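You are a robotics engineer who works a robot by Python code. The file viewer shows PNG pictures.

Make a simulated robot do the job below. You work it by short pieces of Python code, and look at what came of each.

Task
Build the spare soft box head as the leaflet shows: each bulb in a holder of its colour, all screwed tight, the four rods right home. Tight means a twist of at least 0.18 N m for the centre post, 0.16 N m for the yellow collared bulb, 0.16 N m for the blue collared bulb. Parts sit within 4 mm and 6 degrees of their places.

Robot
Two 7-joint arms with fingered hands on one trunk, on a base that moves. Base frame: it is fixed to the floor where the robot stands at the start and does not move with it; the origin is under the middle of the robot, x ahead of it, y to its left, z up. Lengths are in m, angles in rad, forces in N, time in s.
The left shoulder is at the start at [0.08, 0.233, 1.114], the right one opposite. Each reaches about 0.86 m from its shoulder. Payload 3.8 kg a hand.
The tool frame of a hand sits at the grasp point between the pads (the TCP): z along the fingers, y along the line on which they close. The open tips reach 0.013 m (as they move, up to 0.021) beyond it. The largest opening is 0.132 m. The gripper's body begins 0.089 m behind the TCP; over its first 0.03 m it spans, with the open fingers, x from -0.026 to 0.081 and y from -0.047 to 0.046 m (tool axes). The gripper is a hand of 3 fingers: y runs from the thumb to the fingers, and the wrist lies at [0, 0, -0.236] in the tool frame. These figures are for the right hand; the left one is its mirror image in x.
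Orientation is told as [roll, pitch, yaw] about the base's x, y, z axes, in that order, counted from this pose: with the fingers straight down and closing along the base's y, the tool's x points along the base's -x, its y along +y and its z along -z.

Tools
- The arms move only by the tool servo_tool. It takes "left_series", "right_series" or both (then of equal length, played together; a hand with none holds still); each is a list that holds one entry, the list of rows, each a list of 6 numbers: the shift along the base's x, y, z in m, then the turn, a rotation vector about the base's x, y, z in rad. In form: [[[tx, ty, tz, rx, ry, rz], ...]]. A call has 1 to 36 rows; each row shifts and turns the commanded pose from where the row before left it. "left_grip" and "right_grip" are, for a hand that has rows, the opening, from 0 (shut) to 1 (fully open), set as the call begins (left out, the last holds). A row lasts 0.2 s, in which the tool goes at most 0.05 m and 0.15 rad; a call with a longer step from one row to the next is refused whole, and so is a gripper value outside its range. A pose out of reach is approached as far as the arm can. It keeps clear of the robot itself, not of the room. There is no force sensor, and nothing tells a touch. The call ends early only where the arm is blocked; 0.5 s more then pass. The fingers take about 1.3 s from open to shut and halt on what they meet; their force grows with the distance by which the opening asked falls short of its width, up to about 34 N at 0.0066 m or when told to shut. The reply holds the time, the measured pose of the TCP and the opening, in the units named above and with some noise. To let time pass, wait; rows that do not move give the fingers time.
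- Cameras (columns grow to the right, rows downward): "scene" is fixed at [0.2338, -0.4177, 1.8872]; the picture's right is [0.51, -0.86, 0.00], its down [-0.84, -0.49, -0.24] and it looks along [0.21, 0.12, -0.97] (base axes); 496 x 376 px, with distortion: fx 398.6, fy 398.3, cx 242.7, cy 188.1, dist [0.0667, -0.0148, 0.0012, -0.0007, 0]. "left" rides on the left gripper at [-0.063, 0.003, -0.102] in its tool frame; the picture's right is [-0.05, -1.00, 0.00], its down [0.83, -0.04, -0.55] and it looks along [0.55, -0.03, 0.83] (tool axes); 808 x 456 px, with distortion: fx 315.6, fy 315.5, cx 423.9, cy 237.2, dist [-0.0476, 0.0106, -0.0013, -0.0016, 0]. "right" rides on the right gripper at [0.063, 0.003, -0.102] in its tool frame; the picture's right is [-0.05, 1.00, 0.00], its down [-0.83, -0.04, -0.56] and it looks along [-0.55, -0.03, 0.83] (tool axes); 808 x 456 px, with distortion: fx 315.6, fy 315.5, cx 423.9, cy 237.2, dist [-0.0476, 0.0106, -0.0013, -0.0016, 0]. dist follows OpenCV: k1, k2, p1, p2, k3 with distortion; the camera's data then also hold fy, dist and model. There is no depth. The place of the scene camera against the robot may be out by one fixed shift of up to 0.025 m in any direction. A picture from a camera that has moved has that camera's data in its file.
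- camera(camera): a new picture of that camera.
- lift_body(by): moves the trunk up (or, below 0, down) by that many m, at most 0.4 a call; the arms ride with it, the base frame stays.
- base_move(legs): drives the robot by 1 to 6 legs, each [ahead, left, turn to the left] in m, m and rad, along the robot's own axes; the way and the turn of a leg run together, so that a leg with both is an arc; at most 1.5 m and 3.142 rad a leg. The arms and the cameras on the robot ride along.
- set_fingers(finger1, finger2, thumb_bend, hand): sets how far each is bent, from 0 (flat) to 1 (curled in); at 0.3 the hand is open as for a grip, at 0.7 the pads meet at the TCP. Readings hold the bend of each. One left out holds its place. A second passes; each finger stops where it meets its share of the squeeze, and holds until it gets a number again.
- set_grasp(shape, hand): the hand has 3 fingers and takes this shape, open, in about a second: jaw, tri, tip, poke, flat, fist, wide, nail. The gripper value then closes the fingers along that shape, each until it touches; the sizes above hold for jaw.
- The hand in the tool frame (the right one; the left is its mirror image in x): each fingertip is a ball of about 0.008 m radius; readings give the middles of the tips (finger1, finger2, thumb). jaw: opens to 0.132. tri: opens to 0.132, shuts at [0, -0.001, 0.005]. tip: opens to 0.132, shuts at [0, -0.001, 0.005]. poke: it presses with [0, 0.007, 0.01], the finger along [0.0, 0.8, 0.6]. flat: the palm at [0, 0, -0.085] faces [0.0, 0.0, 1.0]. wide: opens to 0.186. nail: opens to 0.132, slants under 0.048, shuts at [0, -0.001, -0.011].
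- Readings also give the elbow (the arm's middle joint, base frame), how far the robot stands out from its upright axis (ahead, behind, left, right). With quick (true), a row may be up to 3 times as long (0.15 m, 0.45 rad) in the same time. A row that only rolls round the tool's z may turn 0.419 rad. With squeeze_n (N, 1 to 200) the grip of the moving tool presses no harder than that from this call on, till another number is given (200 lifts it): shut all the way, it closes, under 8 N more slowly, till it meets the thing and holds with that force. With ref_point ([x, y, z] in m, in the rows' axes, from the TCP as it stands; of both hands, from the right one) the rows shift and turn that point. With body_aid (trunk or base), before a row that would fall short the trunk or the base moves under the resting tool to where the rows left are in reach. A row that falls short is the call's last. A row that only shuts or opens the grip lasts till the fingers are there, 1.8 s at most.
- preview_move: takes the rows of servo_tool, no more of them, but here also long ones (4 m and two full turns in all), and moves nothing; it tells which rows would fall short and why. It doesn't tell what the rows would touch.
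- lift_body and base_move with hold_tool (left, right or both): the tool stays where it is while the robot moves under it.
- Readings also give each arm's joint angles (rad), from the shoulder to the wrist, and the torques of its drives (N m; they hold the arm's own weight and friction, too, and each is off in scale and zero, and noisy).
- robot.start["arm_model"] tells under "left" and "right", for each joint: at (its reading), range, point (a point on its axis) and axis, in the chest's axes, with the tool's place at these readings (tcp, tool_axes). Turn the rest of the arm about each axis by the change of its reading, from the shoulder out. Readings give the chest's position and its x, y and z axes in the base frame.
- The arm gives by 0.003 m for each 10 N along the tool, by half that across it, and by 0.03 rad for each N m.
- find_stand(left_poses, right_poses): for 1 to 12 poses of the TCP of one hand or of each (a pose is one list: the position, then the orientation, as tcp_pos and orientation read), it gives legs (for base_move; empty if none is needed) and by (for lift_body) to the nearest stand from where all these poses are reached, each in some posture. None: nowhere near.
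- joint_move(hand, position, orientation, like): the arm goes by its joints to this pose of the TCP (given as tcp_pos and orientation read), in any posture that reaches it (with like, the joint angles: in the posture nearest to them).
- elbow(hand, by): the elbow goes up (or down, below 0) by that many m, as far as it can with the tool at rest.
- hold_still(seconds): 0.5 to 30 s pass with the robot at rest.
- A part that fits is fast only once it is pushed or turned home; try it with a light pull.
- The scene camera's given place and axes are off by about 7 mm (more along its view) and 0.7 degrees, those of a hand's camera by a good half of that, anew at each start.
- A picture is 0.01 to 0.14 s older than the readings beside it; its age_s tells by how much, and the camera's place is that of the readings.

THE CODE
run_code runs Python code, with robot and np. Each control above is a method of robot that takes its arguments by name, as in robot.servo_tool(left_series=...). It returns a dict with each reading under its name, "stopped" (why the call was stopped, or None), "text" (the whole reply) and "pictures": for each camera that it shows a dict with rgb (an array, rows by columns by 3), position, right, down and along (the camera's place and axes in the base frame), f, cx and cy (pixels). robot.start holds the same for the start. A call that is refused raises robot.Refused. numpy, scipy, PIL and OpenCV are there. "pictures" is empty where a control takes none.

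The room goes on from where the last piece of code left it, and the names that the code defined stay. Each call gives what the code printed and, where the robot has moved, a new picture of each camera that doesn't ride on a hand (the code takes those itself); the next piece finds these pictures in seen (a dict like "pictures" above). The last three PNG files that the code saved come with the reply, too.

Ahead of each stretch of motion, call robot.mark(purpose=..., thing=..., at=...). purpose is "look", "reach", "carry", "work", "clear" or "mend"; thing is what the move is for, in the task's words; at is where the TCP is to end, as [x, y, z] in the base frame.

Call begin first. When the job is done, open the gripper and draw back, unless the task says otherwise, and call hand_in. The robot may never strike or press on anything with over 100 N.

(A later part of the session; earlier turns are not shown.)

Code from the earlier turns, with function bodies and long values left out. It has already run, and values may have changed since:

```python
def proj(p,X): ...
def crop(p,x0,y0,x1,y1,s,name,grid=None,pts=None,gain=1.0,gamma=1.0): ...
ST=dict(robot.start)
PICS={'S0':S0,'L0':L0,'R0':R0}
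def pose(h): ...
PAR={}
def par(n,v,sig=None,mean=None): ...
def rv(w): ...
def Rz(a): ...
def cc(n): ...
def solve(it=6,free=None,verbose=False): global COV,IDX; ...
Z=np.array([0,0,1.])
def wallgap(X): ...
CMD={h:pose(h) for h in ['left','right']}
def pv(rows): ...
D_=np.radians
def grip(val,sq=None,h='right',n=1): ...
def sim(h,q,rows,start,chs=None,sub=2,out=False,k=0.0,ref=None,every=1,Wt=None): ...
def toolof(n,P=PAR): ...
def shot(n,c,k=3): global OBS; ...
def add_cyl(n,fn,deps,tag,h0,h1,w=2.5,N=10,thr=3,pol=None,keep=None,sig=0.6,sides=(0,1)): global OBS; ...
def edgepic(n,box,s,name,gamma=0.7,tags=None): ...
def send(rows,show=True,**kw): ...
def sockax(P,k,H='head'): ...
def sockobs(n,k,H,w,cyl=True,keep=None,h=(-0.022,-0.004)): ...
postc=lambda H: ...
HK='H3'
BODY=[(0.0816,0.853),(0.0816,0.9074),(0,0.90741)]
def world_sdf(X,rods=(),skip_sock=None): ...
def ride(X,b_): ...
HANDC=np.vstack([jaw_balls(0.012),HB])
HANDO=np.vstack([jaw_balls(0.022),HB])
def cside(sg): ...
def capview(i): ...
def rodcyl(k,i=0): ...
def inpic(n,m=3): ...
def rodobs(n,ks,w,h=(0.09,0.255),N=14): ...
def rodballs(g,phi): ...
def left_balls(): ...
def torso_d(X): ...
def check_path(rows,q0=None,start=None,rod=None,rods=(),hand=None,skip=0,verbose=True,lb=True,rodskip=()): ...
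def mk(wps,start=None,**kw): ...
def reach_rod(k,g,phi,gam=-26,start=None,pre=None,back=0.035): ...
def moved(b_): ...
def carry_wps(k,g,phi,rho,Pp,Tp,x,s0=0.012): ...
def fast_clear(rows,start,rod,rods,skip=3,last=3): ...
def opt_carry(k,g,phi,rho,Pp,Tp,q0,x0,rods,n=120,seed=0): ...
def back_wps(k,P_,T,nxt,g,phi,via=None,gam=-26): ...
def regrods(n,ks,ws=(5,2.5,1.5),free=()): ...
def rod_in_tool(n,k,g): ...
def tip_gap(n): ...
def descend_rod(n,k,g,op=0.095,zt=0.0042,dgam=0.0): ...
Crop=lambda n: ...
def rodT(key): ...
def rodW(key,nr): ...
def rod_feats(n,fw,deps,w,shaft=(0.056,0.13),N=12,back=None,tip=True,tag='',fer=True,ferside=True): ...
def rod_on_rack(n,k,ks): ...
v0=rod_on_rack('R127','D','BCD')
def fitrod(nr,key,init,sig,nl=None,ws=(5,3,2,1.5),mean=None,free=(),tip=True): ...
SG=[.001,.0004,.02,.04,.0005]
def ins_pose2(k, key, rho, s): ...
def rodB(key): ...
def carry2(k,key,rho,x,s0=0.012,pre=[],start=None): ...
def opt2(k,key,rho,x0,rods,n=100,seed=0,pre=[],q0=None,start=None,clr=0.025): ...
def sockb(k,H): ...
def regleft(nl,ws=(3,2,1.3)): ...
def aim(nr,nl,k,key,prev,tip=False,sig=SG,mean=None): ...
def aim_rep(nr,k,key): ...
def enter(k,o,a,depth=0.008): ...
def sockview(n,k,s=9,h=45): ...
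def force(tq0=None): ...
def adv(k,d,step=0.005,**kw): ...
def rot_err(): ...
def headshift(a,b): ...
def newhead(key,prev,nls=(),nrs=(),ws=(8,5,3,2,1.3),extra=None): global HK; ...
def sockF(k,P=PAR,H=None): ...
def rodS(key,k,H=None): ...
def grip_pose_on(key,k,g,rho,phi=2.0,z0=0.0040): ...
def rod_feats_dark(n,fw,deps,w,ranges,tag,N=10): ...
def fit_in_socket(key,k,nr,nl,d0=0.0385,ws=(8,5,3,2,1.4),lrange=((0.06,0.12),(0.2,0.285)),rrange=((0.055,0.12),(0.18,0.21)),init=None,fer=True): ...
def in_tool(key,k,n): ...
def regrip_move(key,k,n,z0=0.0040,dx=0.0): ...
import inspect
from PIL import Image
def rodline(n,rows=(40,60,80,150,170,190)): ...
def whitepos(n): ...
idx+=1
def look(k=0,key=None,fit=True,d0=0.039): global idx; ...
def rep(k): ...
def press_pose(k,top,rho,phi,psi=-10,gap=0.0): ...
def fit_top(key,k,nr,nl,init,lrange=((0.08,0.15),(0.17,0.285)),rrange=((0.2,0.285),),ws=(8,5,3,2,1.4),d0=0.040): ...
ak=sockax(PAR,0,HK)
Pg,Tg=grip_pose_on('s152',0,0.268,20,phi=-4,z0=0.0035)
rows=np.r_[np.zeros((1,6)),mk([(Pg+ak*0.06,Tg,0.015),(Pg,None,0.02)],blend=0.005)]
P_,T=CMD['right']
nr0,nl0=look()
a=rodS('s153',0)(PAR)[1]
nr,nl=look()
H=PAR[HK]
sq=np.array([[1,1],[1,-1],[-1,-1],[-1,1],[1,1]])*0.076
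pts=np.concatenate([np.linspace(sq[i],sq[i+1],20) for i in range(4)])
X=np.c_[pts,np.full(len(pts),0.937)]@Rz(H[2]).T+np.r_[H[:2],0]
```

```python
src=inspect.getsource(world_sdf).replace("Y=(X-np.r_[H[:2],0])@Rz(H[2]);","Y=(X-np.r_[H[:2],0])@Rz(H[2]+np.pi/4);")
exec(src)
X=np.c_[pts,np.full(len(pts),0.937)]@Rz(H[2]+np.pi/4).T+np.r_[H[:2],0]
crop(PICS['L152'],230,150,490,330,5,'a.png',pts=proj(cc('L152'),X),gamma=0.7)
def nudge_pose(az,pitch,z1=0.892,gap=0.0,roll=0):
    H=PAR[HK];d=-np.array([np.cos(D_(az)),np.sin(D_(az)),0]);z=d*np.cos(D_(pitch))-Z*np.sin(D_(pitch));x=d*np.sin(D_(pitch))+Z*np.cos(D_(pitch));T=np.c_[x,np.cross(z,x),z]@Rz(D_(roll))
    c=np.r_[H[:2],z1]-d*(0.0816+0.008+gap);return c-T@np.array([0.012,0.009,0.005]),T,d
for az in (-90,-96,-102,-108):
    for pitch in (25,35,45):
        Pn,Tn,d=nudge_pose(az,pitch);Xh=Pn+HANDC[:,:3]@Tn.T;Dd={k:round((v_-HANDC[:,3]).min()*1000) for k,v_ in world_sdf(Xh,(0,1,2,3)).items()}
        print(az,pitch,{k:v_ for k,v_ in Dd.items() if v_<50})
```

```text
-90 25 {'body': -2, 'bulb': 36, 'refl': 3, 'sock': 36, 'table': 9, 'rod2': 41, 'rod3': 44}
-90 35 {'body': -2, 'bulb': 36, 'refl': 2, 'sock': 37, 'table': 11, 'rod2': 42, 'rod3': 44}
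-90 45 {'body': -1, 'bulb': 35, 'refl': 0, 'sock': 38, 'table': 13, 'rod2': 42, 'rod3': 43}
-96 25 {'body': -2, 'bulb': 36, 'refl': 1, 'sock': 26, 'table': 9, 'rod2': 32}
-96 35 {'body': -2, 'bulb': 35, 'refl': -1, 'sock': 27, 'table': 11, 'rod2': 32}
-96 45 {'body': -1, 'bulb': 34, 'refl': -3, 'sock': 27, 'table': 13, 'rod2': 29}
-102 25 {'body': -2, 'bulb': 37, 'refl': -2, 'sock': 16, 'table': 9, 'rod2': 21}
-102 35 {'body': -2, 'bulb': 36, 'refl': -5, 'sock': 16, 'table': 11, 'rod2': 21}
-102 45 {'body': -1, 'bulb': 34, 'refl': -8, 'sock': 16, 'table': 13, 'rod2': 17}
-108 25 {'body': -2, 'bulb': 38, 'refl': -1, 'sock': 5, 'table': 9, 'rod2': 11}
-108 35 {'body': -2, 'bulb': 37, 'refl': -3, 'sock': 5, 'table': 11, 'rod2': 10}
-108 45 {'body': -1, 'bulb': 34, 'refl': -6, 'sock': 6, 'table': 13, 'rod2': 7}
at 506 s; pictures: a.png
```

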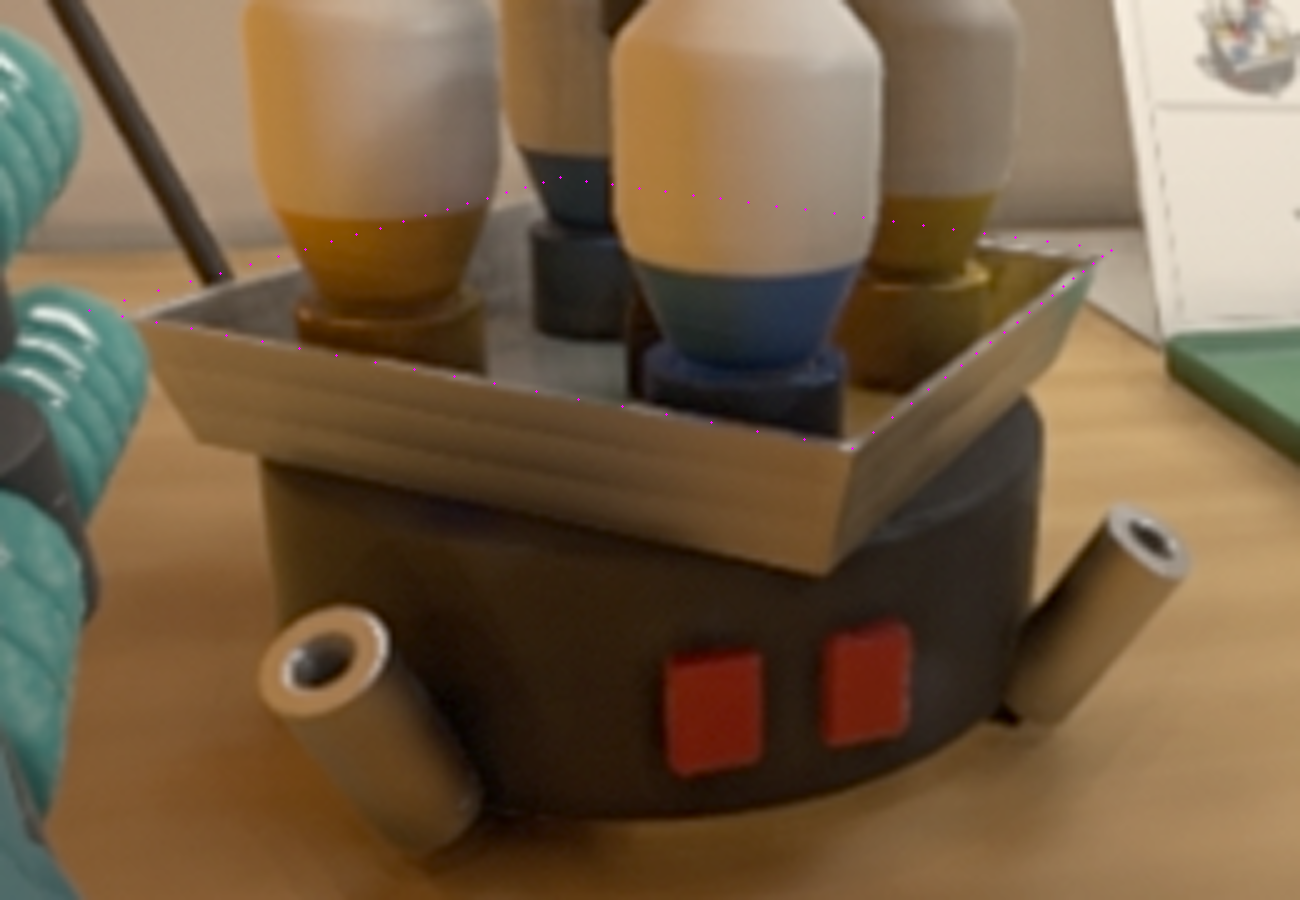

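```python
a=rodS('s153',0)(PAR)[1];P_,T=CMD['right'];st0=(P_-a*0.008,T)
g=0.17
for via in ([((0.60,-0.12,1.13),0.2),((0.52,-0.33,1.05),0.6)],[((0.60,-0.15,1.12),0.3)],[((0.58,-0.2,1.10),0.45)]):
    w,Pp,Tp=back_wps(0,st0[0],T,'C',g,2.0,via=[(np.array(p),f) for p,f in via])
    rows=mk(w,start=st0,blend=0.05);res=check_path(rows,start=st0,rods=(0,),hand=HANDO,skip=3)
qC=res['q'];print(Pp)
par('tmp',[0,0.004,0,D_(2),g],SG)
stC=(Pp+Z*0.125,Tp);rows=mk([(Pp,None),stC],start=res['end']);qC2=sim('right',qC,rows,res['end'],k=0)[-1][0]
for rho in (50,90,120):
    x,c=opt2(3,'tmp',rho,[0.522,-0.347,1.0,0.32,0.679,-0.231,1.113,1.0],(0,),n=80,q0=qC2,start=stC)
    rows=mk(carry2(3,'tmp',rho,x,start=stC),start=stC,blend=0.05);print(rho,x.round(3),round(c,2));r_=check_path(rows,q0=qC2,start=stC,rod=rodB('tmp'),rods=(0,))
    wp=[ins_pose2(3,'tmp',rho,-0.04)]+[ins_pose2(3,'tmp',r2,-0.04) for r2 in np.linspace(rho,35,8)[1:]]
    rows=mk(wp,start=r_['end'],blend=0);check_path(rows,q0=r_['q'],start=r_['end'],rods=(0,))
```

```text
n 29 qend [ 1.55  1.98 -1.36  1.83 -0.96  1.58  0.78] margin [1.06 0.56 1.2  0.32 1.08 0.23 1.56] minJ4 1.02 step [0.04 0.13 0.04 0.19 0.08 0.08 0.24] err 0.0
    {'h-table': (3, 28)}
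 n 27 qend [ 1.6   1.98 -1.41  1.83 -0.96  1.58  0.78] margin [1.01 0.59 1.15 0.45 1.05 0.23 1.56] minJ4 1.02 step [0.04 0.12 0.04 0.19 0.09 0.1  0.28] err 0.0
    {'h-table': (3, 26)}
 n 27 qend [ 1.61  1.98 -1.43  1.83 -0.96  1.58  0.78] margin [0.97 0.59 1.14 0.49 1.02 0.22 1.56] minJ4 1.02 step [0.04 0.1  0.04 0.16 0.09 0.1  0.27] err 0.0
    {'h-table': (3, 26)}
[ 0.46275283 -0.41385909  0.87384012]
50 [ 0.542 -0.361  1.007  0.244  0.698 -0.199  1.066  0.673] 1.15
 n 19 qend [ 1.85  1.43 -1.32  2.12 -2.64  1.43  0.46] margin [0.98 0.52 1.25 0.39 0.22 0.15 2.11] minJ4 1.77 step [0.03 0.08 0.04 0.08 0.12 0.07 0.06] err 0.0
    {'rod-sock': (3, 18), 'rod-refl': (25, 12), 'rod-bulb': (27, 9), 'rod-body': (27, 18)}
 n 5 qend [ 1.87  1.17 -1.35  1.99 -2.57  1.77  0.53] margin [1.09 1.14 1.2  0.36 0.12 0.24 2.44] minJ4 1.99 step [0.04 0.07 0.03 0.07 0.07 0.12 0.06] err 0.0
    {'h-bulb': (28, 4), 'h-disc': (38, 4)}
90 [ 0.568 -0.394  1.068  0.254  0.755 -0.355  1.105  1.   ] 1.37
 n 29 qend [ 1.58  1.74 -1.4   2.07 -0.55 -0.51 -1.93] margin [1.08 0.31 1.04 0.41 0.91 0.15 1.07] minJ4 1.77 step [0.34 0.06 0.2  0.07 0.29 0.27 0.31] err 0.0
    {'rod-sock': (4, 28), 'rod-body': (27, 28), 'rod-refl': (33, 28)}
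 n 10 qend [ 1.95  1.18 -1.46  1.99  0.61 -1.73 -2.56] margin [1.01 0.82 1.07 0.29 2.25 0.28 0.45] minJ4 1.99 step [0.09 0.08 0.04 0.08 0.27 0.16 0.21] err 0.0
    {'h-bulb': (28, 9), 'h-disc': (38, 9)}
120 [ 0.623 -0.399  1.035  0.238  0.717 -0.241  1.093  0.877] 1.18
 n 26 qend [ 1.77  1.61 -1.83  1.62 -1.93 -0.88 -0.63] margin [1.05 0.4  0.74 0.43 0.88 0.18 2.11] minJ4 1.61 step [0.13 0.1  0.17 0.08 0.11 0.16 0.11] err 0.0
    {'rod-sock': (4, 25), 'rod-body': (27, 25), 'rod-refl': (33, 25), 'rod-leaflet': (49, 13)}
 n 13 qend [ 2.21  1.17 -1.8   1.99  0.72 -1.61 -2.4 ] margin [0.75 0.91 0.7  0.3  0.93 0.4  0.6 ] minJ4 1.62 step [0.09 0.09 0.04 0.14 0.37 0.15 0.32] err 0.0
    {'h-bulb': (28, 12), 'arm-table': (35, 1), 'h-table': (37, 1), 'h-disc': (38, 12)}
at 506 s; pictures: none, as the robot has not moved
```

```python
robot.mark(purpose='work',thing='rod',at=(CMD['right'][0]-a*0.007).round(4).tolist())
r=send({'right':mk([(CMD['right'][0]-a*0.009,None,0.004)])},show=False);rep(0)
P_,T=CMD['right'];w,Pp,Tp=back_wps(0,P_,T,'C',g,2.0,via=[(np.array((0.58,-0.2,1.10)),0.45)])
rows=np.r_[np.zeros((1,6)),mk(w,blend=0.05)];check_path(rows,rods=(0,),hand=HANDO,skip=4);assert pv({'right':rows})
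robot.mark(purpose='reach',thing='rod',at=Pp.round(4).tolist())
r=send({'right':rows},right_grip=0.22,squeeze_n=18)
nr,nl=look();print(headshift('L152',nl))
regrods(nr,'ABC');edgepic(nr,(150,0,750,456),2,'a.png');None
```

```text
t 506.7 F axial 5.4 F tool yz [0.4 0.8] lag mm 3.2 lat [ 0.9 -0.2] rot [1. 7. 1.] w 0.0017 [[0.0127, 0.0119, 0.0047], [-0.0119, 0.0114, 0.0051], [-0.0002, -0.0079, 0.0046]]
 n 28 qend [ 1.61  1.98 -1.43  1.83 -0.96  1.58  0.78] margin [0.97 0.59 1.14 0.49 1.02 0.22 1.59] minJ4 1.06 step [0.04 0.1  0.04 0.16 0.09 0.1  0.27] err 0.0
    {'h-table': (3, 27)}
preview 28 rows: every row is in reach
t513.6 right n=28 [ 0.4792 -0.4163  0.9057] [0.449, -0.032, 1.425] err mm [1.4 0.7 0.4] mrad [-0. -5. -1.] w 0.0293 elb [0.3401, -0.5986, 1.1962] 
   q [1.485, 1.977, -1.309, 1.831, -0.955, 1.569, 0.775] tq [5.35, 6.44, 6.79, -1.38, 0.32, 0.17, -0.06] chest [0.016, -0.1549, 1.1007]
L156 [181.66, 192.44, 203.27, 243.02, 253.9, 264.8] 24.55 tool [ 0.4792 -0.4174  0.9049]
(array([-0.07, -0.64]), array([-0.2 , -0.39]), array([ 0.01, -0.35]))
pic [ 1.4  0.8 -0.5 -1.4  0.7 -0.3] rr [0.00374542 0.00384587]
at 514 s; pictures: scene, a.png
```

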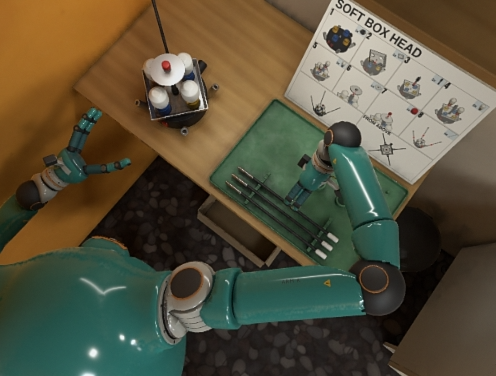

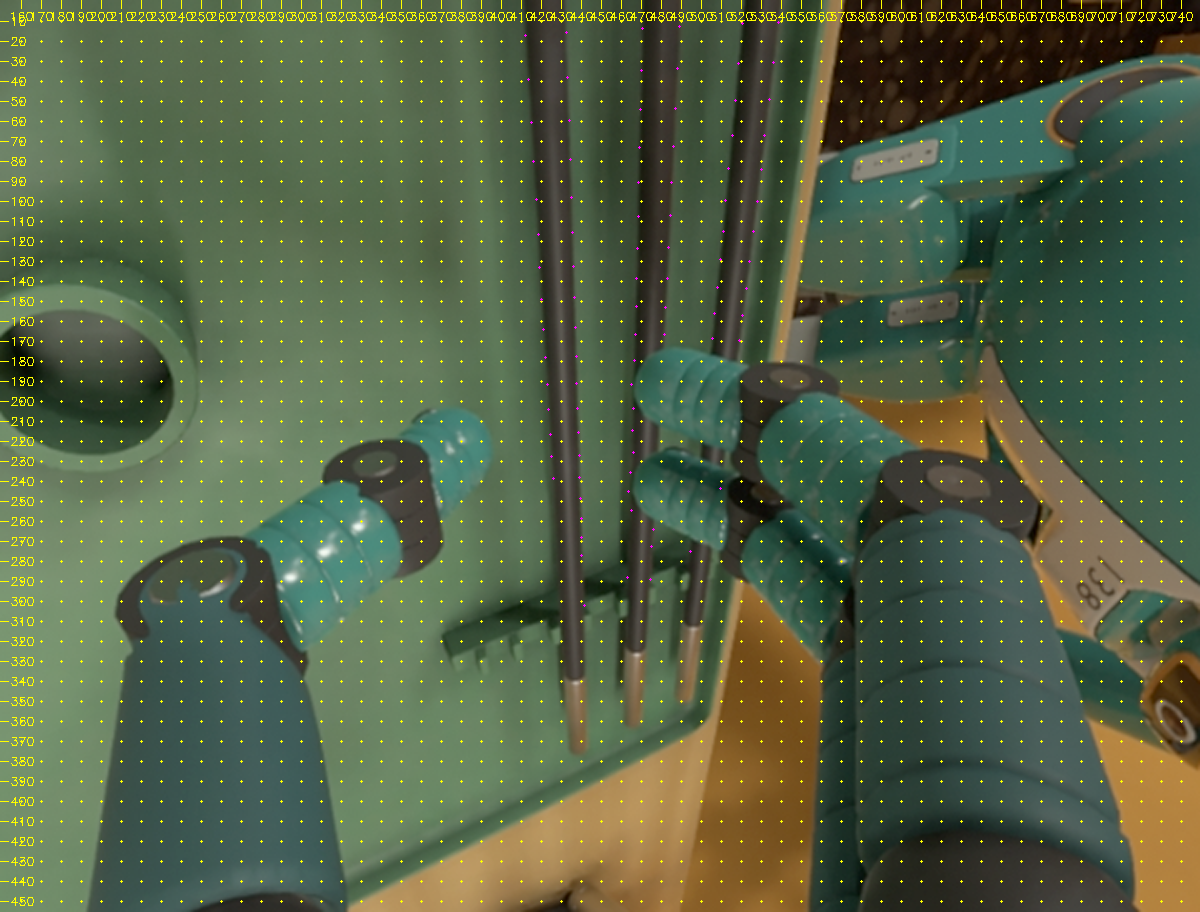

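```python
r=descend_rod(nr,'C',g,zt=0.0048,dgam=1)
nr='R%d'%idx;idx+=1;shot(nr,'right');v0=rod_on_rack(nr,'C','ABC');print(v0.round(4),ST['right_fingertips'])
crop(PICS[nr],330,120,560,400,4,'a.png',grid=10,gamma=0.7);None
```

```text
move [-15.3   2.7 -32.3]
t515.3 right n=7 [ 0.4632 -0.4138  0.875 ] [0.431, -0.033, 1.424] err mm [0.7 0.5 2. ] mrad [ 0. -6. -3.] w 0.0128 elb [0.3354, -0.6038, 1.1991] 
   q [1.429, 1.99, -1.346, 1.915, -0.984, 1.44, 0.785] tq [4.68, 7.31, 5.62, -0.43, 0.4, 0.28, 0.03] chest [0.016, -0.1549, 1.1008]
[0.0005 0.0056 0.0007 0.0356 0.1694] [[0.0119, 0.0138, 0.0048], [-0.012, 0.0145, 0.0046], [-0.0001, -0.0148, 0.0046]]
at 515 s; pictures: scene, a.png
```

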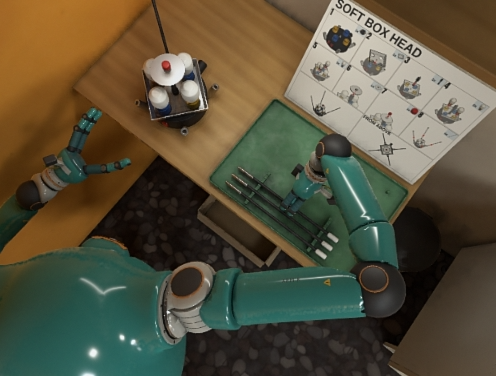

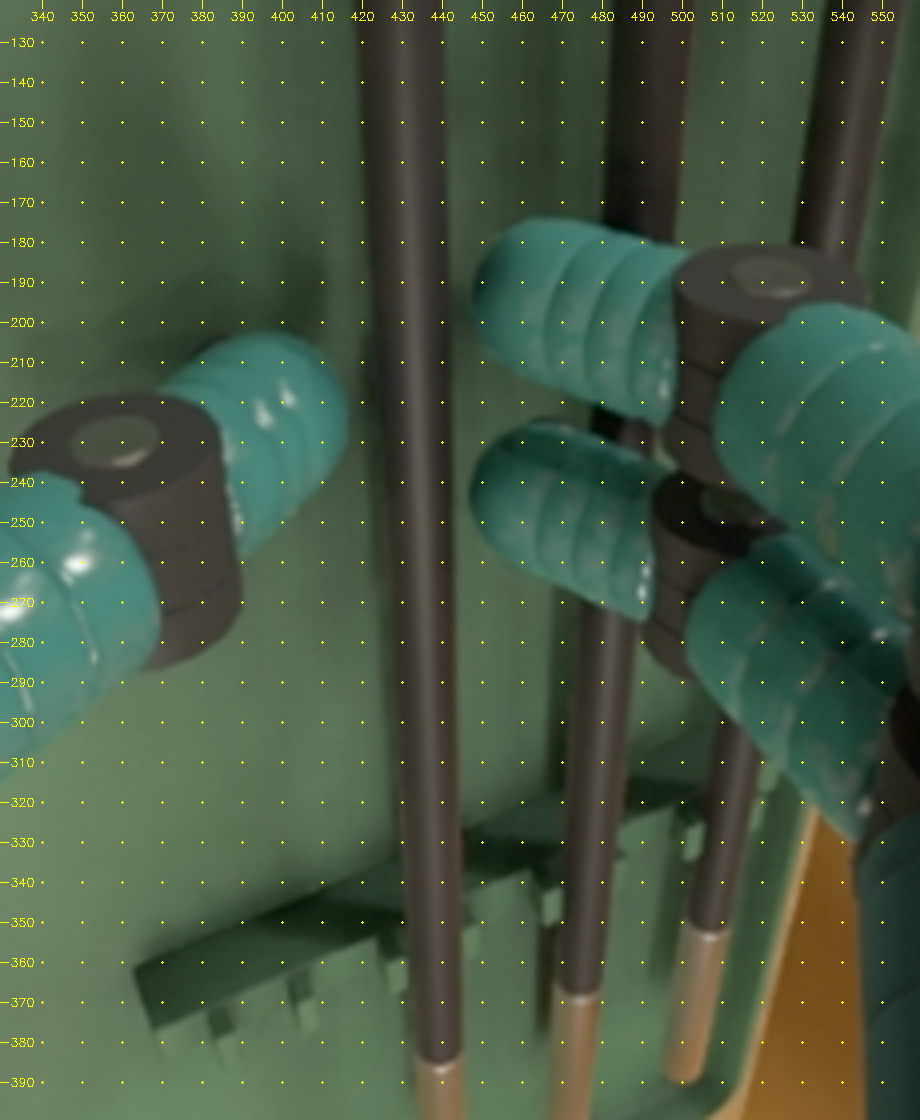

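```python
grip(0.0,18,n=2)
nr='R%d'%idx;idx+=1;shot(nr,'right');v0=rod_on_rack(nr,'C','ABC');print(v0.round(4))
crop(PICS[nr],330,120,560,440,3,'a.png',grid=10,gamma=0.7);None
```

```text
t516.4 right n=2 [ 0.464  -0.4145  0.8711] [0.432, -0.033, 1.428] err mm [ 1.5 -0.2 -1.9] mrad [ 1. -5.  1.] w 0.006 elb [0.3381, -0.5986, 1.1958] 
   q [1.428, 1.988, -1.347, 1.913, -0.984, 1.438, 0.784] tq [5.33, 7.05, 6.67, -1.05, 0.36, 0.29, 0.0] chest [0.016, -0.1549, 1.1007]
   tips [[0.0129, 0.0096, 0.0038], [-0.0125, 0.0102, 0.005], [-0.0002, -0.01, 0.0038]] [0.69, 0.69, 0.68]
[ 0.0004  0.0033 -0.001   0.0362  0.1681]
at 516 s; pictures: scene, a.png
```

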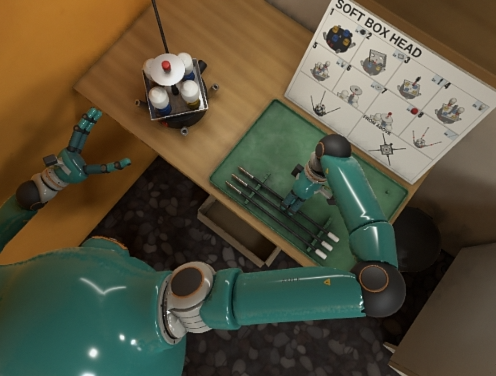

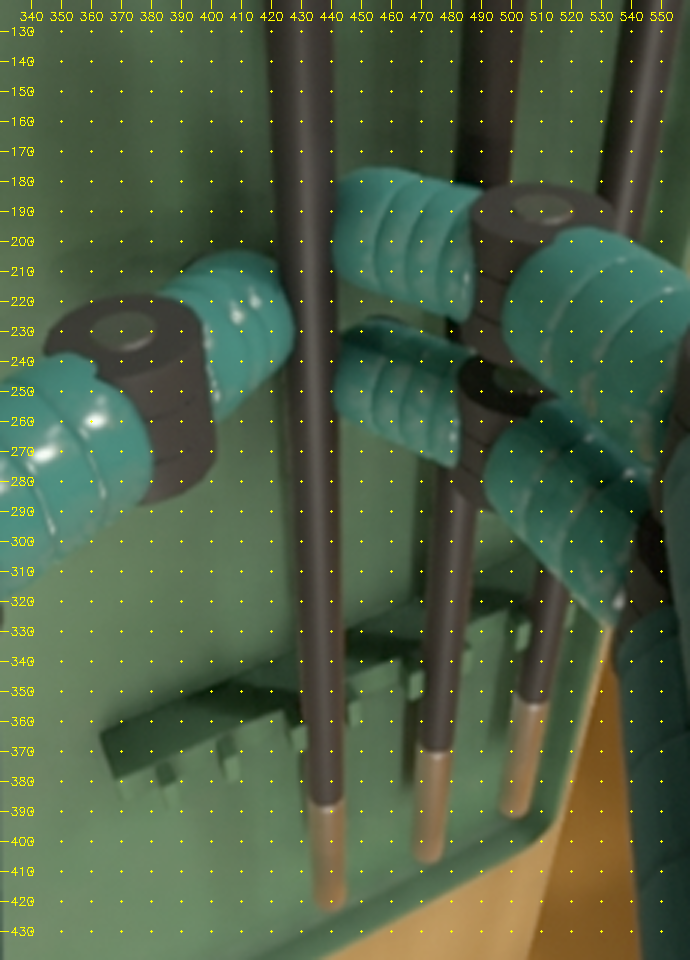

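```python
par('hC',v0,SG);P_,T=CMD['right']
pre=[(P_+Z*0.025,None,0.012),(P_+Z*0.08,None,0.03)]
best=None
for seed,x0 in enumerate([[0.623,-0.399,1.035,0.238,0.717,-0.241,1.093,0.877],[0.55,-0.38,1.02,0.3,0.68,-0.23,1.09,0.9]]):
    x,c=opt2(3,'hC',120,x0,(0,),n=120,seed=seed,pre=pre)
    print(x.round(3),c)
    if best is None or c<best[1]: best=(x,c)
x=best[0];rows=mk(carry2(3,'hC',120,x,pre=pre),blend=0.05);r_=check_path(rows,rod=rodB('hC'),rods=(0,),skip=4);print(pv({'right':rows}))
wp=[ins_pose2(3,'hC',120,-0.04)]+[ins_pose2(3,'hC',r2,-0.04) for r2 in np.linspace(120,30,10)[1:]]
rows2=mk(wp,start=r_['end'],blend=0);r2_=check_path(rows2,q0=r_['q'],start=r_['end'],rods=(0,));print(r2_['Q'].round(2));print(r_['Q'][::3].round(2))
```

```text
[ 0.636 -0.434  1.036  0.311  0.713 -0.208  1.101  0.924] 1.4234710851084889
[ 0.527 -0.382  0.98   0.146  0.695 -0.288  1.093  0.779] 1.3518855691254794
 n 29 qend [ 1.45  1.62 -1.41  1.63 -2.05 -0.78 -0.57] margin [1.27 0.31 1.15 0.3  0.78 0.36 2.18] minJ4 1.61 step [0.13 0.11 0.06 0.1  0.09 0.18 0.14] err 0.0
    {'rod-sock': (3, 28), 'rod-body': (27, 28), 'rod-refl': (33, 28)}
preview 29 rows: every row is in reach
True
 n 14 qend [ 1.95  1.12 -1.42  1.92  0.65 -1.81 -2.58] margin [1.02 0.91 1.11 0.3  0.81 0.2  0.42] minJ4 1.63 step [0.1  0.09 0.06 0.13 0.42 0.18 0.37] err 0.0
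    {'h-bulb': (22, 13), 'h-disc': (30, 13), 'arm-table': (34, 1), 'h-table': (36, 1)}
[[ 1.45  1.62 -1.41  1.63 -2.05 -0.78 -0.57]
 [ 1.42  1.59 -1.41  1.64 -2.01 -0.78 -0.64]
 [ 1.37  1.56 -1.4   1.7  -1.91 -0.76 -0.79]
 [ 1.35  1.61 -1.35  1.83 -1.64 -0.63 -1.04]
 [ 1.35  1.64 -1.32  1.95 -1.26 -0.56 -1.38]
 [ 1.42  1.65 -1.35  2.05 -0.85 -0.59 -1.75]
 [ 1.51  1.65 -1.41  2.13 -0.49 -0.69 -2.05]
 [ 1.61  1.62 -1.44  2.18 -0.22 -0.83 -2.25]
 [ 1.68  1.56 -1.46  2.21 -0.01 -1.   -2.38]
 [ 1.75  1.5  -1.46  2.22  0.16 -1.17 -2.47]
 [ 1.81  1.42 -1.45  2.19  0.3  -1.34 -2.52]
 [ 1.86  1.33 -1.44  2.14  0.42 -1.5  -2.54]
 [ 1.9   1.25 -1.43  2.07  0.52 -1.64 -2.56]
 [ 1.93  1.16 -1.43  1.97  0.61 -1.76 -2.57]
 [ 1.95  1.12 -1.42  1.92  0.65 -1.81 -2.58]]
[[ 1.43  1.99 -1.35  1.91 -0.98  1.44  0.78]
 [ 1.48  2.03 -1.29  1.91 -0.95  1.55  0.81]
 [ 1.58  2.04 -1.16  1.92 -1.01  1.62  0.78]
 [ 1.65  2.06 -1.09  2.01 -1.19  1.45  0.64]
 [ 1.68  2.15 -1.11  2.13 -1.36  1.17  0.47]
 [ 1.69  2.24 -1.2   2.21 -1.53  0.79  0.29]
 [ 1.7   2.25 -1.35  2.19 -1.7   0.35  0.09]
 [ 1.49  2.17 -1.34  2.05 -1.78 -0.17 -0.15]
 [ 1.48  1.92 -1.41  1.86 -1.88 -0.52 -0.39]
 [ 1.47  1.64 -1.41  1.61 -2.08 -0.77 -0.52]]
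at 516 s; pictures: scene
```

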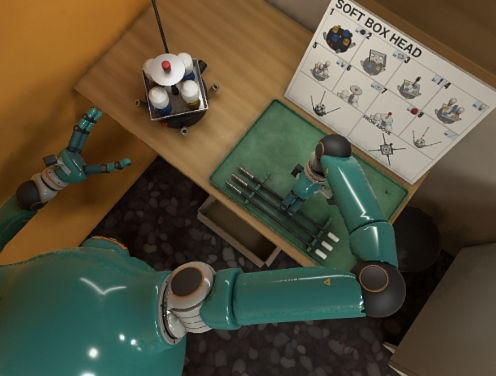

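```python
robot.mark(purpose='carry',thing='rod',at=ins_pose2(3,'hC',120,-0.04)[0].round(4).tolist())
r=send({'right':rows});print(ST['right_fingertips'])
nr,nl=look();print(headshift('L156',nl))
PAR['dp'][:2]=PAR[HK][:2]
def regleft(nl,ws=(3,2,1.3)):
    kk=inpic(nl)
    for w in ws:
        add_cyl(nl,postc(HK),[HK,'pr'],'pg',1.008,1.023,w=w,N=8,thr=5,keep=kk)
        sockobs(nl,2,HK,w,h=(-0.03,-0.004),keep=kk);sockobs(nl,1,HK,w,cyl=False,keep=kk)
        solve(3,free=['pic_'+nl])
o,a=aim(nr,nl,3,'c1','hC')
edgepic(nr,(380,300,500,456),6,'a.png');edgepic(nl,(300,0,620,300),4,'b.png');None
```

```text
t522.7 right n=29 [ 0.7007 -0.1467  1.0557] [-2.036, 1.072, 2.389] err mm [0.5 1.1 1.5] mrad [ 1.  2. -3.] w 0.0059 elb [0.4204, -0.5392, 1.1363] 
   q [1.529, 1.613, -1.522, 1.623, -2.012, -0.803, -0.592] tq [10.9, 7.78, 8.34, -0.71, 0.58, -0.79, -0.11] chest [0.0159, -0.155, 1.101]
[[0.0129, 0.0096, 0.0038], [-0.0118, 0.0092, 0.0043], [-0.0001, -0.009, 0.0035]]
L159 [181.79, 192.57, 203.39, 243.15, 254.0, 264.95] 24.4 tool [ 0.7014 -0.1472  1.0538]
(array([ 0.13, -0.08]), array([ 0.12, -0.05]), array([1.34, 9.14]))
c1 [ 0.0002  0.0029 -0.0176  0.0314  0.1682] sd [0.     0.0004 0.0006 0.0041 0.0005] tip in tool [-168.1   -2.8    8.2]
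tip-mouth mm (axial,y,z) [12.6 -1.9  0.8] tilt mrad [18.  1.] rod [ 0.0002  0.0027 -0.0175  0.0342  0.1684] pic [-0.1 -1.  -0.1  1.7  1.3 -0.2] sb [0.00552865]
at 523 s; pictures: scene, a.png, b.png
```

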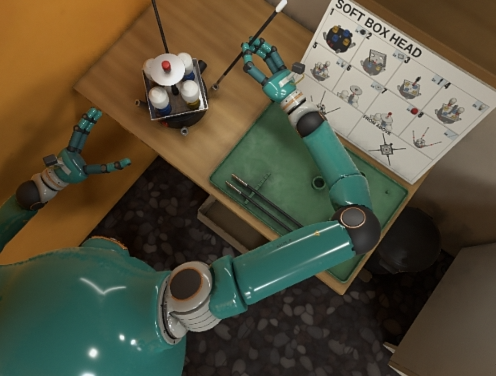

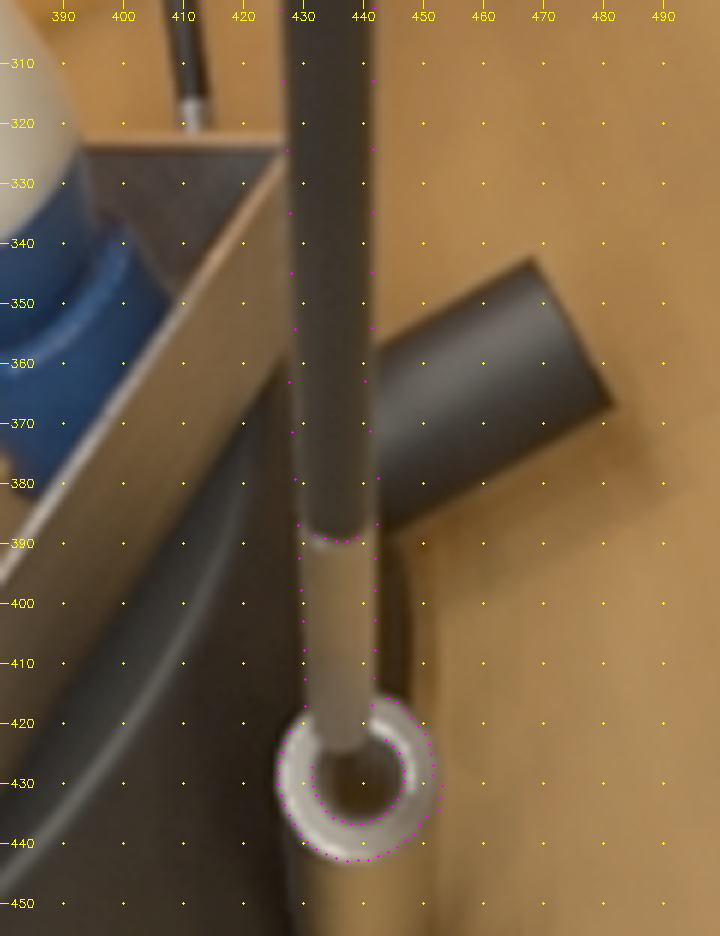

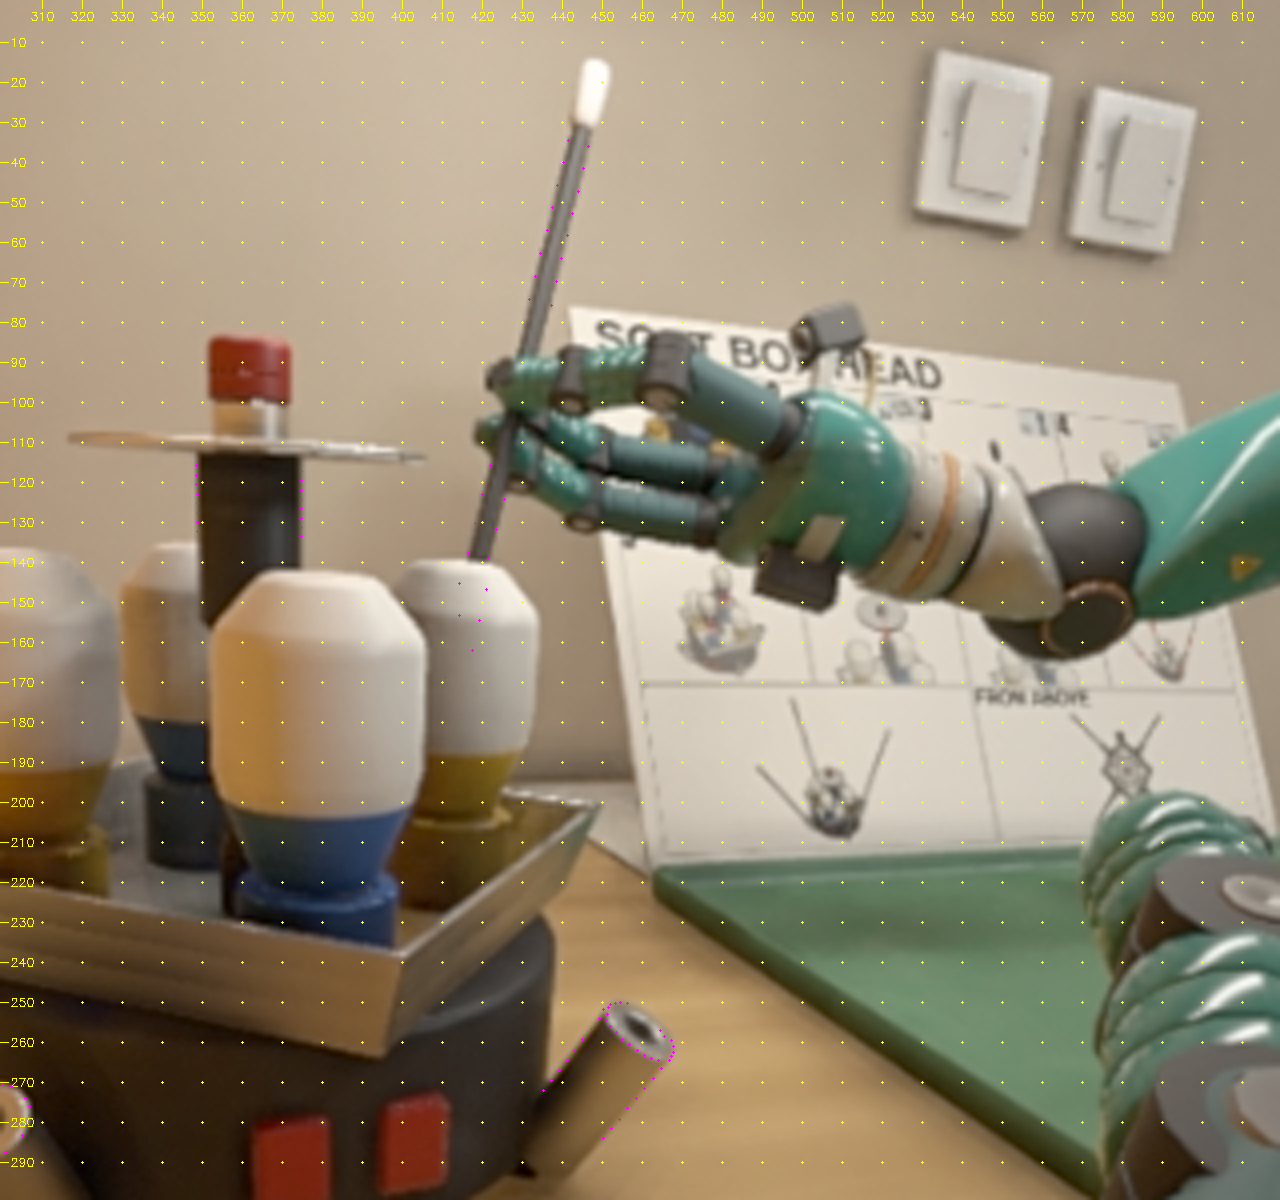

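```python
TQ0=np.array(ST['right_joint torques'])
r=send({'right':enter(3,o,a,0.008)},show=False);rep(3)
nr,nl=look();print(headshift('L159',nl))
Image.fromarray(sockview(nr,3)).save('a.png')
o,a=aim(nr,nl,3,'c2','c1')
```

```text
t 524.4 F axial 0.2 F tool yz [ 0.1 -1.4] lag mm 0.3 lat [0.9 1. ] rot [2. 0. 6.] w 0.0056 [[0.0118, 0.0091, 0.0043], [-0.0118, 0.0092, 0.0043], [0.0001, -0.0102, 0.0028]]
L160 [181.59, 192.39, 203.19, 243.0, 253.9, 264.8] 24.55 tool [ 0.6937 -0.1416  1.037 ]
(array([-0.08,  0.12]), array([-0.14,  0.09]), array([-1.19, 12.12]))
c2 [-1.000e-04  2.900e-03 -1.230e-02  2.800e-02  1.682e-01] sd [0.     0.0004 0.0007 0.0041 0.0005] tip in tool [-168.1   -2.2    7.6]
tip-mouth mm (axial,y,z) [-8.1 -0.2 -1.3] tilt mrad [0. 5.] rod [-1.000e-04  2.800e-03 -1.230e-02  3.070e-02  1.685e-01] pic [-0.1 -0.1  0.9  0.9  0.3 -0.9] sb [0.00556321]
at 524 s; pictures: scene, a.png
```

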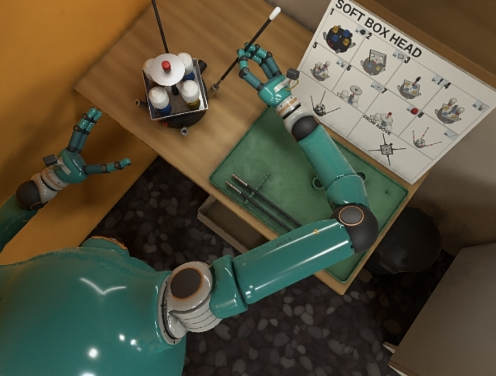

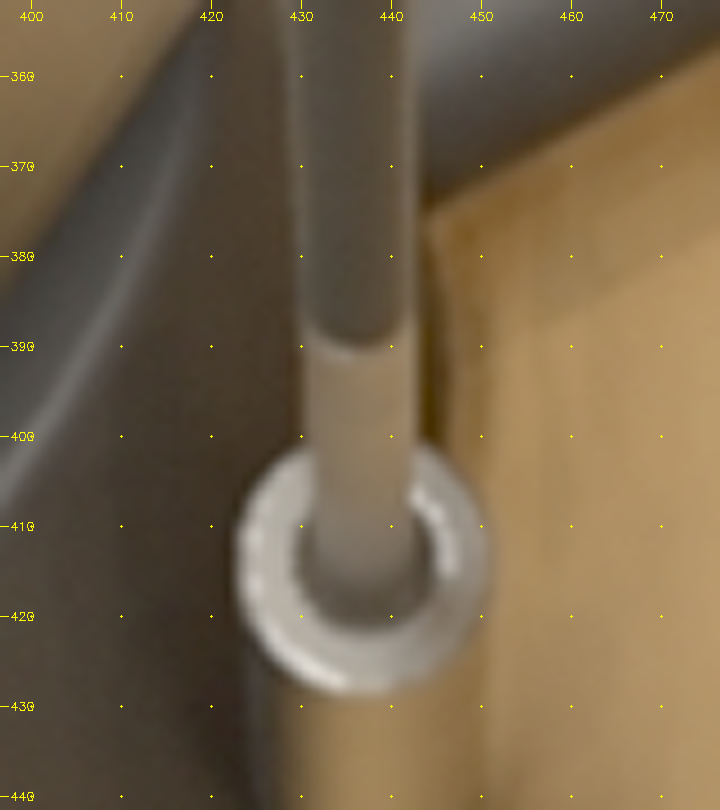

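```python
adv(3,0.036,0.008);rep(3)
nr,nl=look();print(headshift('L159',nl))
Image.fromarray(sockview(nr,3)).save('a.png')
M,Fm=sockF(3);ak=Fm[:,0];o,a=rodW('c2',nr)(PAR);print('depth',(M-o)@ak,'offs',((o+a*0.17-M)@Fm*1000).round(1))
def twist_rows(k,ang,w=0.09,shift=np.zeros(3)):
    M,Fm=sockF(k);ak=Fm[:,0];P_,T=CMD['right'];n=int(np.ceil(abs(ang)/0.1));wp=[]
    for t in np.linspace(0,1,n+1)[1:]:
        Q=rv(ak*ang*t);wp.append((M+Q@(P_-M)+shift*t,Q@T))
    return mk(wp,blend=0,w=w)
rows=twist_rows(3,D_(-88));check_path(rows,rods=(0,));print(pv({'right':rows}))
print('cmd rod offs',((CMD['right'][0]+CMD['right'][1]@np.array([0,0,0.0028])-M)@Fm*1000).round(1))
```

```text
t 526.1 adv 0.036 F axial 12.1 F tool yz [0.7 2.9] lag mm 6.8 lat [1.7 0.7] w 0.0055 [[0.0118, 0.0091, 0.0043], [-0.0118, 0.0092, 0.0043], [0.0001, -0.0102, 0.0028]] None
t 526.1 F axial 12.1 F tool yz [0.7 2.9] lag mm 6.8 lat [1.7 0.7] rot [ 1. 10. -4.] w 0.0055 [[0.0118, 0.0091, 0.0043], [-0.0118, 0.0092, 0.0043], [0.0001, -0.0102, 0.0028]]
L161 [180.71, 191.54, 202.39, 242.27, 253.12, 264.05] 24.5 tool [ 0.6848 -0.1301  1.0101]
(array([-0.98,  0.07]), array([-0.87,  0.05]), array([12.62, -9.09]))
depth 0.038222485759246014 offs [131.8   1.2   0.3]
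 n 19 qend [ 1.99  1.13 -1.5   1.94  0.66 -1.76 -2.55] margin [0.98 0.92 1.01 0.29 0.93 0.24 0.45] minJ4 1.65 step [0.06 0.05 0.03 0.09 0.25 0.11 0.23] err 0.0
    {'h-bulb': (20, 18), 'h-disc': (28, 18), 'arm-table': (30, 0), 'h-table': (32, 0)}
preview 19 rows: every row is in reach
True
cmd rod offs [123.6  -0.5  -1.9]
at 526 s; pictures: scene, a.png
```

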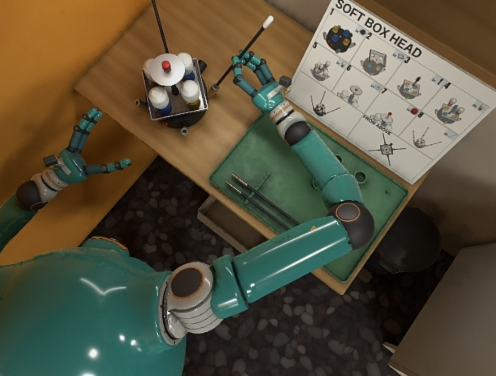

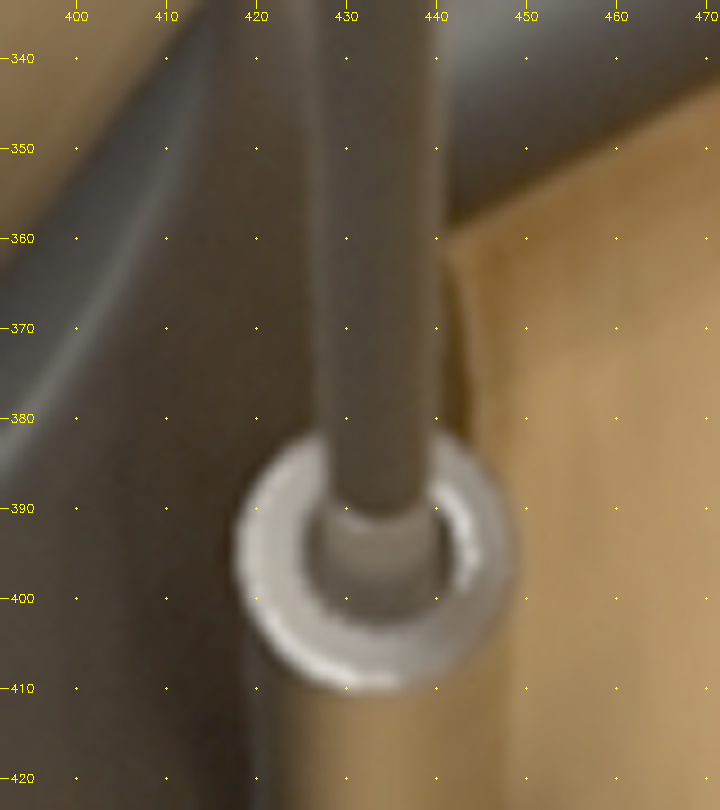

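```python
P_,T=CMD['right'];C=P_+T@np.array([0,0,0.0028]);ang=D_(-88);wp=[]
for t in np.linspace(0,1,17)[1:]:
    Q=rv(ak*ang*t);wp.append((C+Q@(P_-C)+(ak*0.003+Fm[:,2]*0.001+Fm[:,1]*0.001)*min(1,t*5),Q@T))
rows=mk(wp,blend=0,w=0.09);check_path(rows,rods=(0,));assert pv({'right':rows})
robot.mark(purpose='work',thing='rod',at=wp[-1][0].round(4).tolist())
r=send({'right':rows});P2,T2=pose('right');print('lag',((P2-CMD['right'][0])@ak*1000).round(1),ST['right_fingertips'])
nr,nl=look();print(headshift('L159',nl))
Image.fromarray(sockview(nr,3)).save('a.png');Image.fromarray(PICS[nl]['rgb']).resize((1616,912),Image.BICUBIC).save('b.png')
```

```text
n 19 qend [ 2.    1.15 -1.51  1.95  0.66 -1.76 -2.55] margin [0.97 0.91 1.01 0.29 0.93 0.25 0.45] minJ4 1.65 step [0.06 0.05 0.03 0.09 0.25 0.11 0.23] err 0.0
    {'h-bulb': (23, 18), 'arm-table': (31, 0), 'h-disc': (32, 18), 'h-table': (33, 0)}
preview 19 rows: every row is in reach
t530.4 right n=19 [ 0.6816 -0.1289  1.0072] [-0.492, 1.04, 2.4] err mm [ 0.9 -2.8 -2. ] mrad [-7. -1.  0.] w 0.0022 elb [0.4821, -0.383, 1.1592] 
   q [1.953, 1.145, -1.471, 1.946, 0.637, -1.766, -2.571] tq [17.21, 0.53, 8.97, 0.29, -1.01, 0.35, 0.04] chest [0.0171, -0.1545, 1.1025]
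lag -0.4 [[0.0123, 0.0038, 0.0029], [-0.0117, 0.0048, 0.0031], [0.0002, -0.003, 0.0008]]
L162 [188.69, 199.14, 209.54, 247.95, 258.45, 269.0] 26.45 tool [ 0.6828 -0.1278  1.0076]
(array([1.64, 0.12]), array([1.06, 2.42]), array([-0.18, -0.36]))
at 530 s; pictures: scene, a.png, b.png
```

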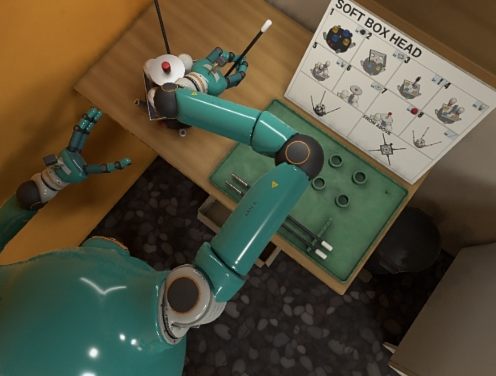

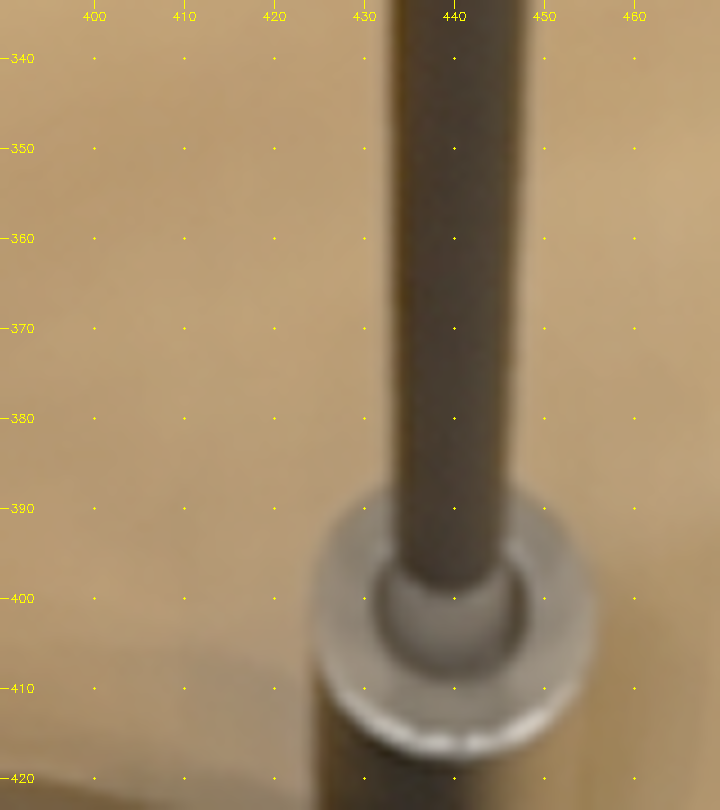

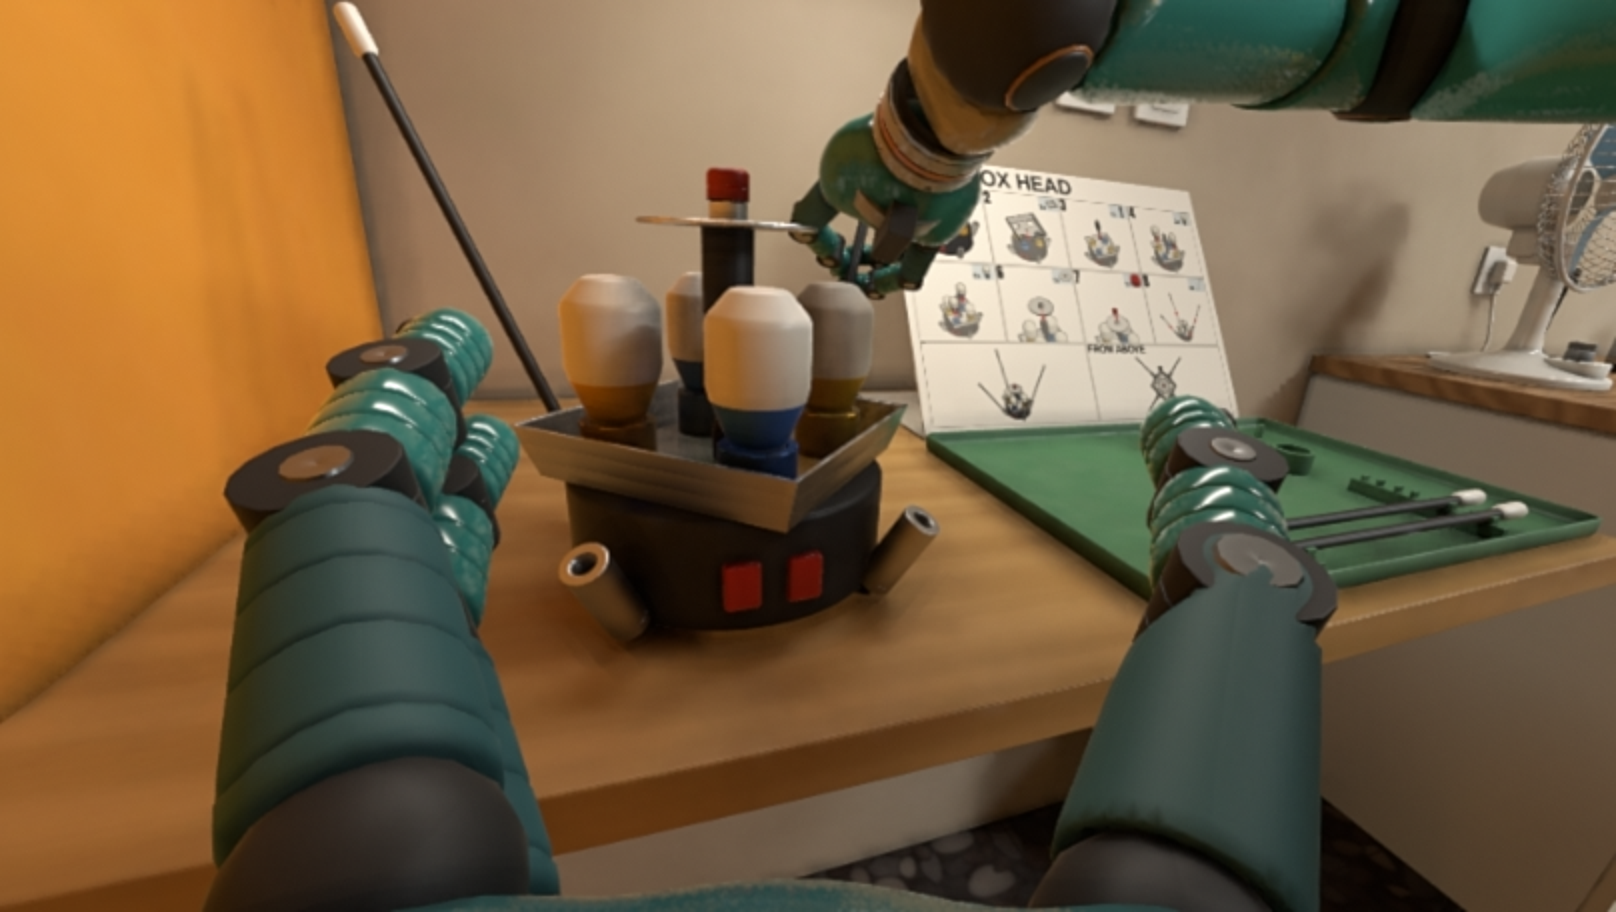

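```python
crop(PICS[nr],300,100,580,456,3,'a.png',grid=20,gamma=0.7)
newhead('H6a','H5',nls=['L159']);newhead('H6','H5',nls=[nl])
print(PAR['H5'],PAR['H6']-PAR['H6a'])
fit_in_socket('s162',3,nr,None,init=[0.039,0,0,0.0,0],rrange=((0.055,0.12),(0.21,0.23)),ws=(10,6,4,2.5,1.5));in_tool('s162',3,nr)
edgepic(nr,(380,0,500,456),2,'b.png');print(ST['right_joint torques'])
```

```text
H6a [ 0.5683 -0.0028 -0.0312] [0.0006 0.0004 0.0024] from start 0.0501 20.0
H6 [ 0.5647 -0.0051 -0.0698] [0.0007 0.0007 0.0026] from start 0.0527 22.2
[ 0.5672127  -0.00192464 -0.03070412] [-0.00356238 -0.00222402 -0.03862675]
s162 depth,off,tilt(out,tan) [43.4 -0.3  0.5 95.9 44.3] sd [ 1.4  0.5  0.4 18.3 10.9] H6 [ 0.5647 -0.005  -0.0685]
in tool [0.  6.6 8.5] [0.997 0.057 0.062] g 0.1701
[17.21, 0.53, 8.97, 0.29, -1.01, 0.35, 0.04]
at 530 s; pictures: a.png, b.png
```

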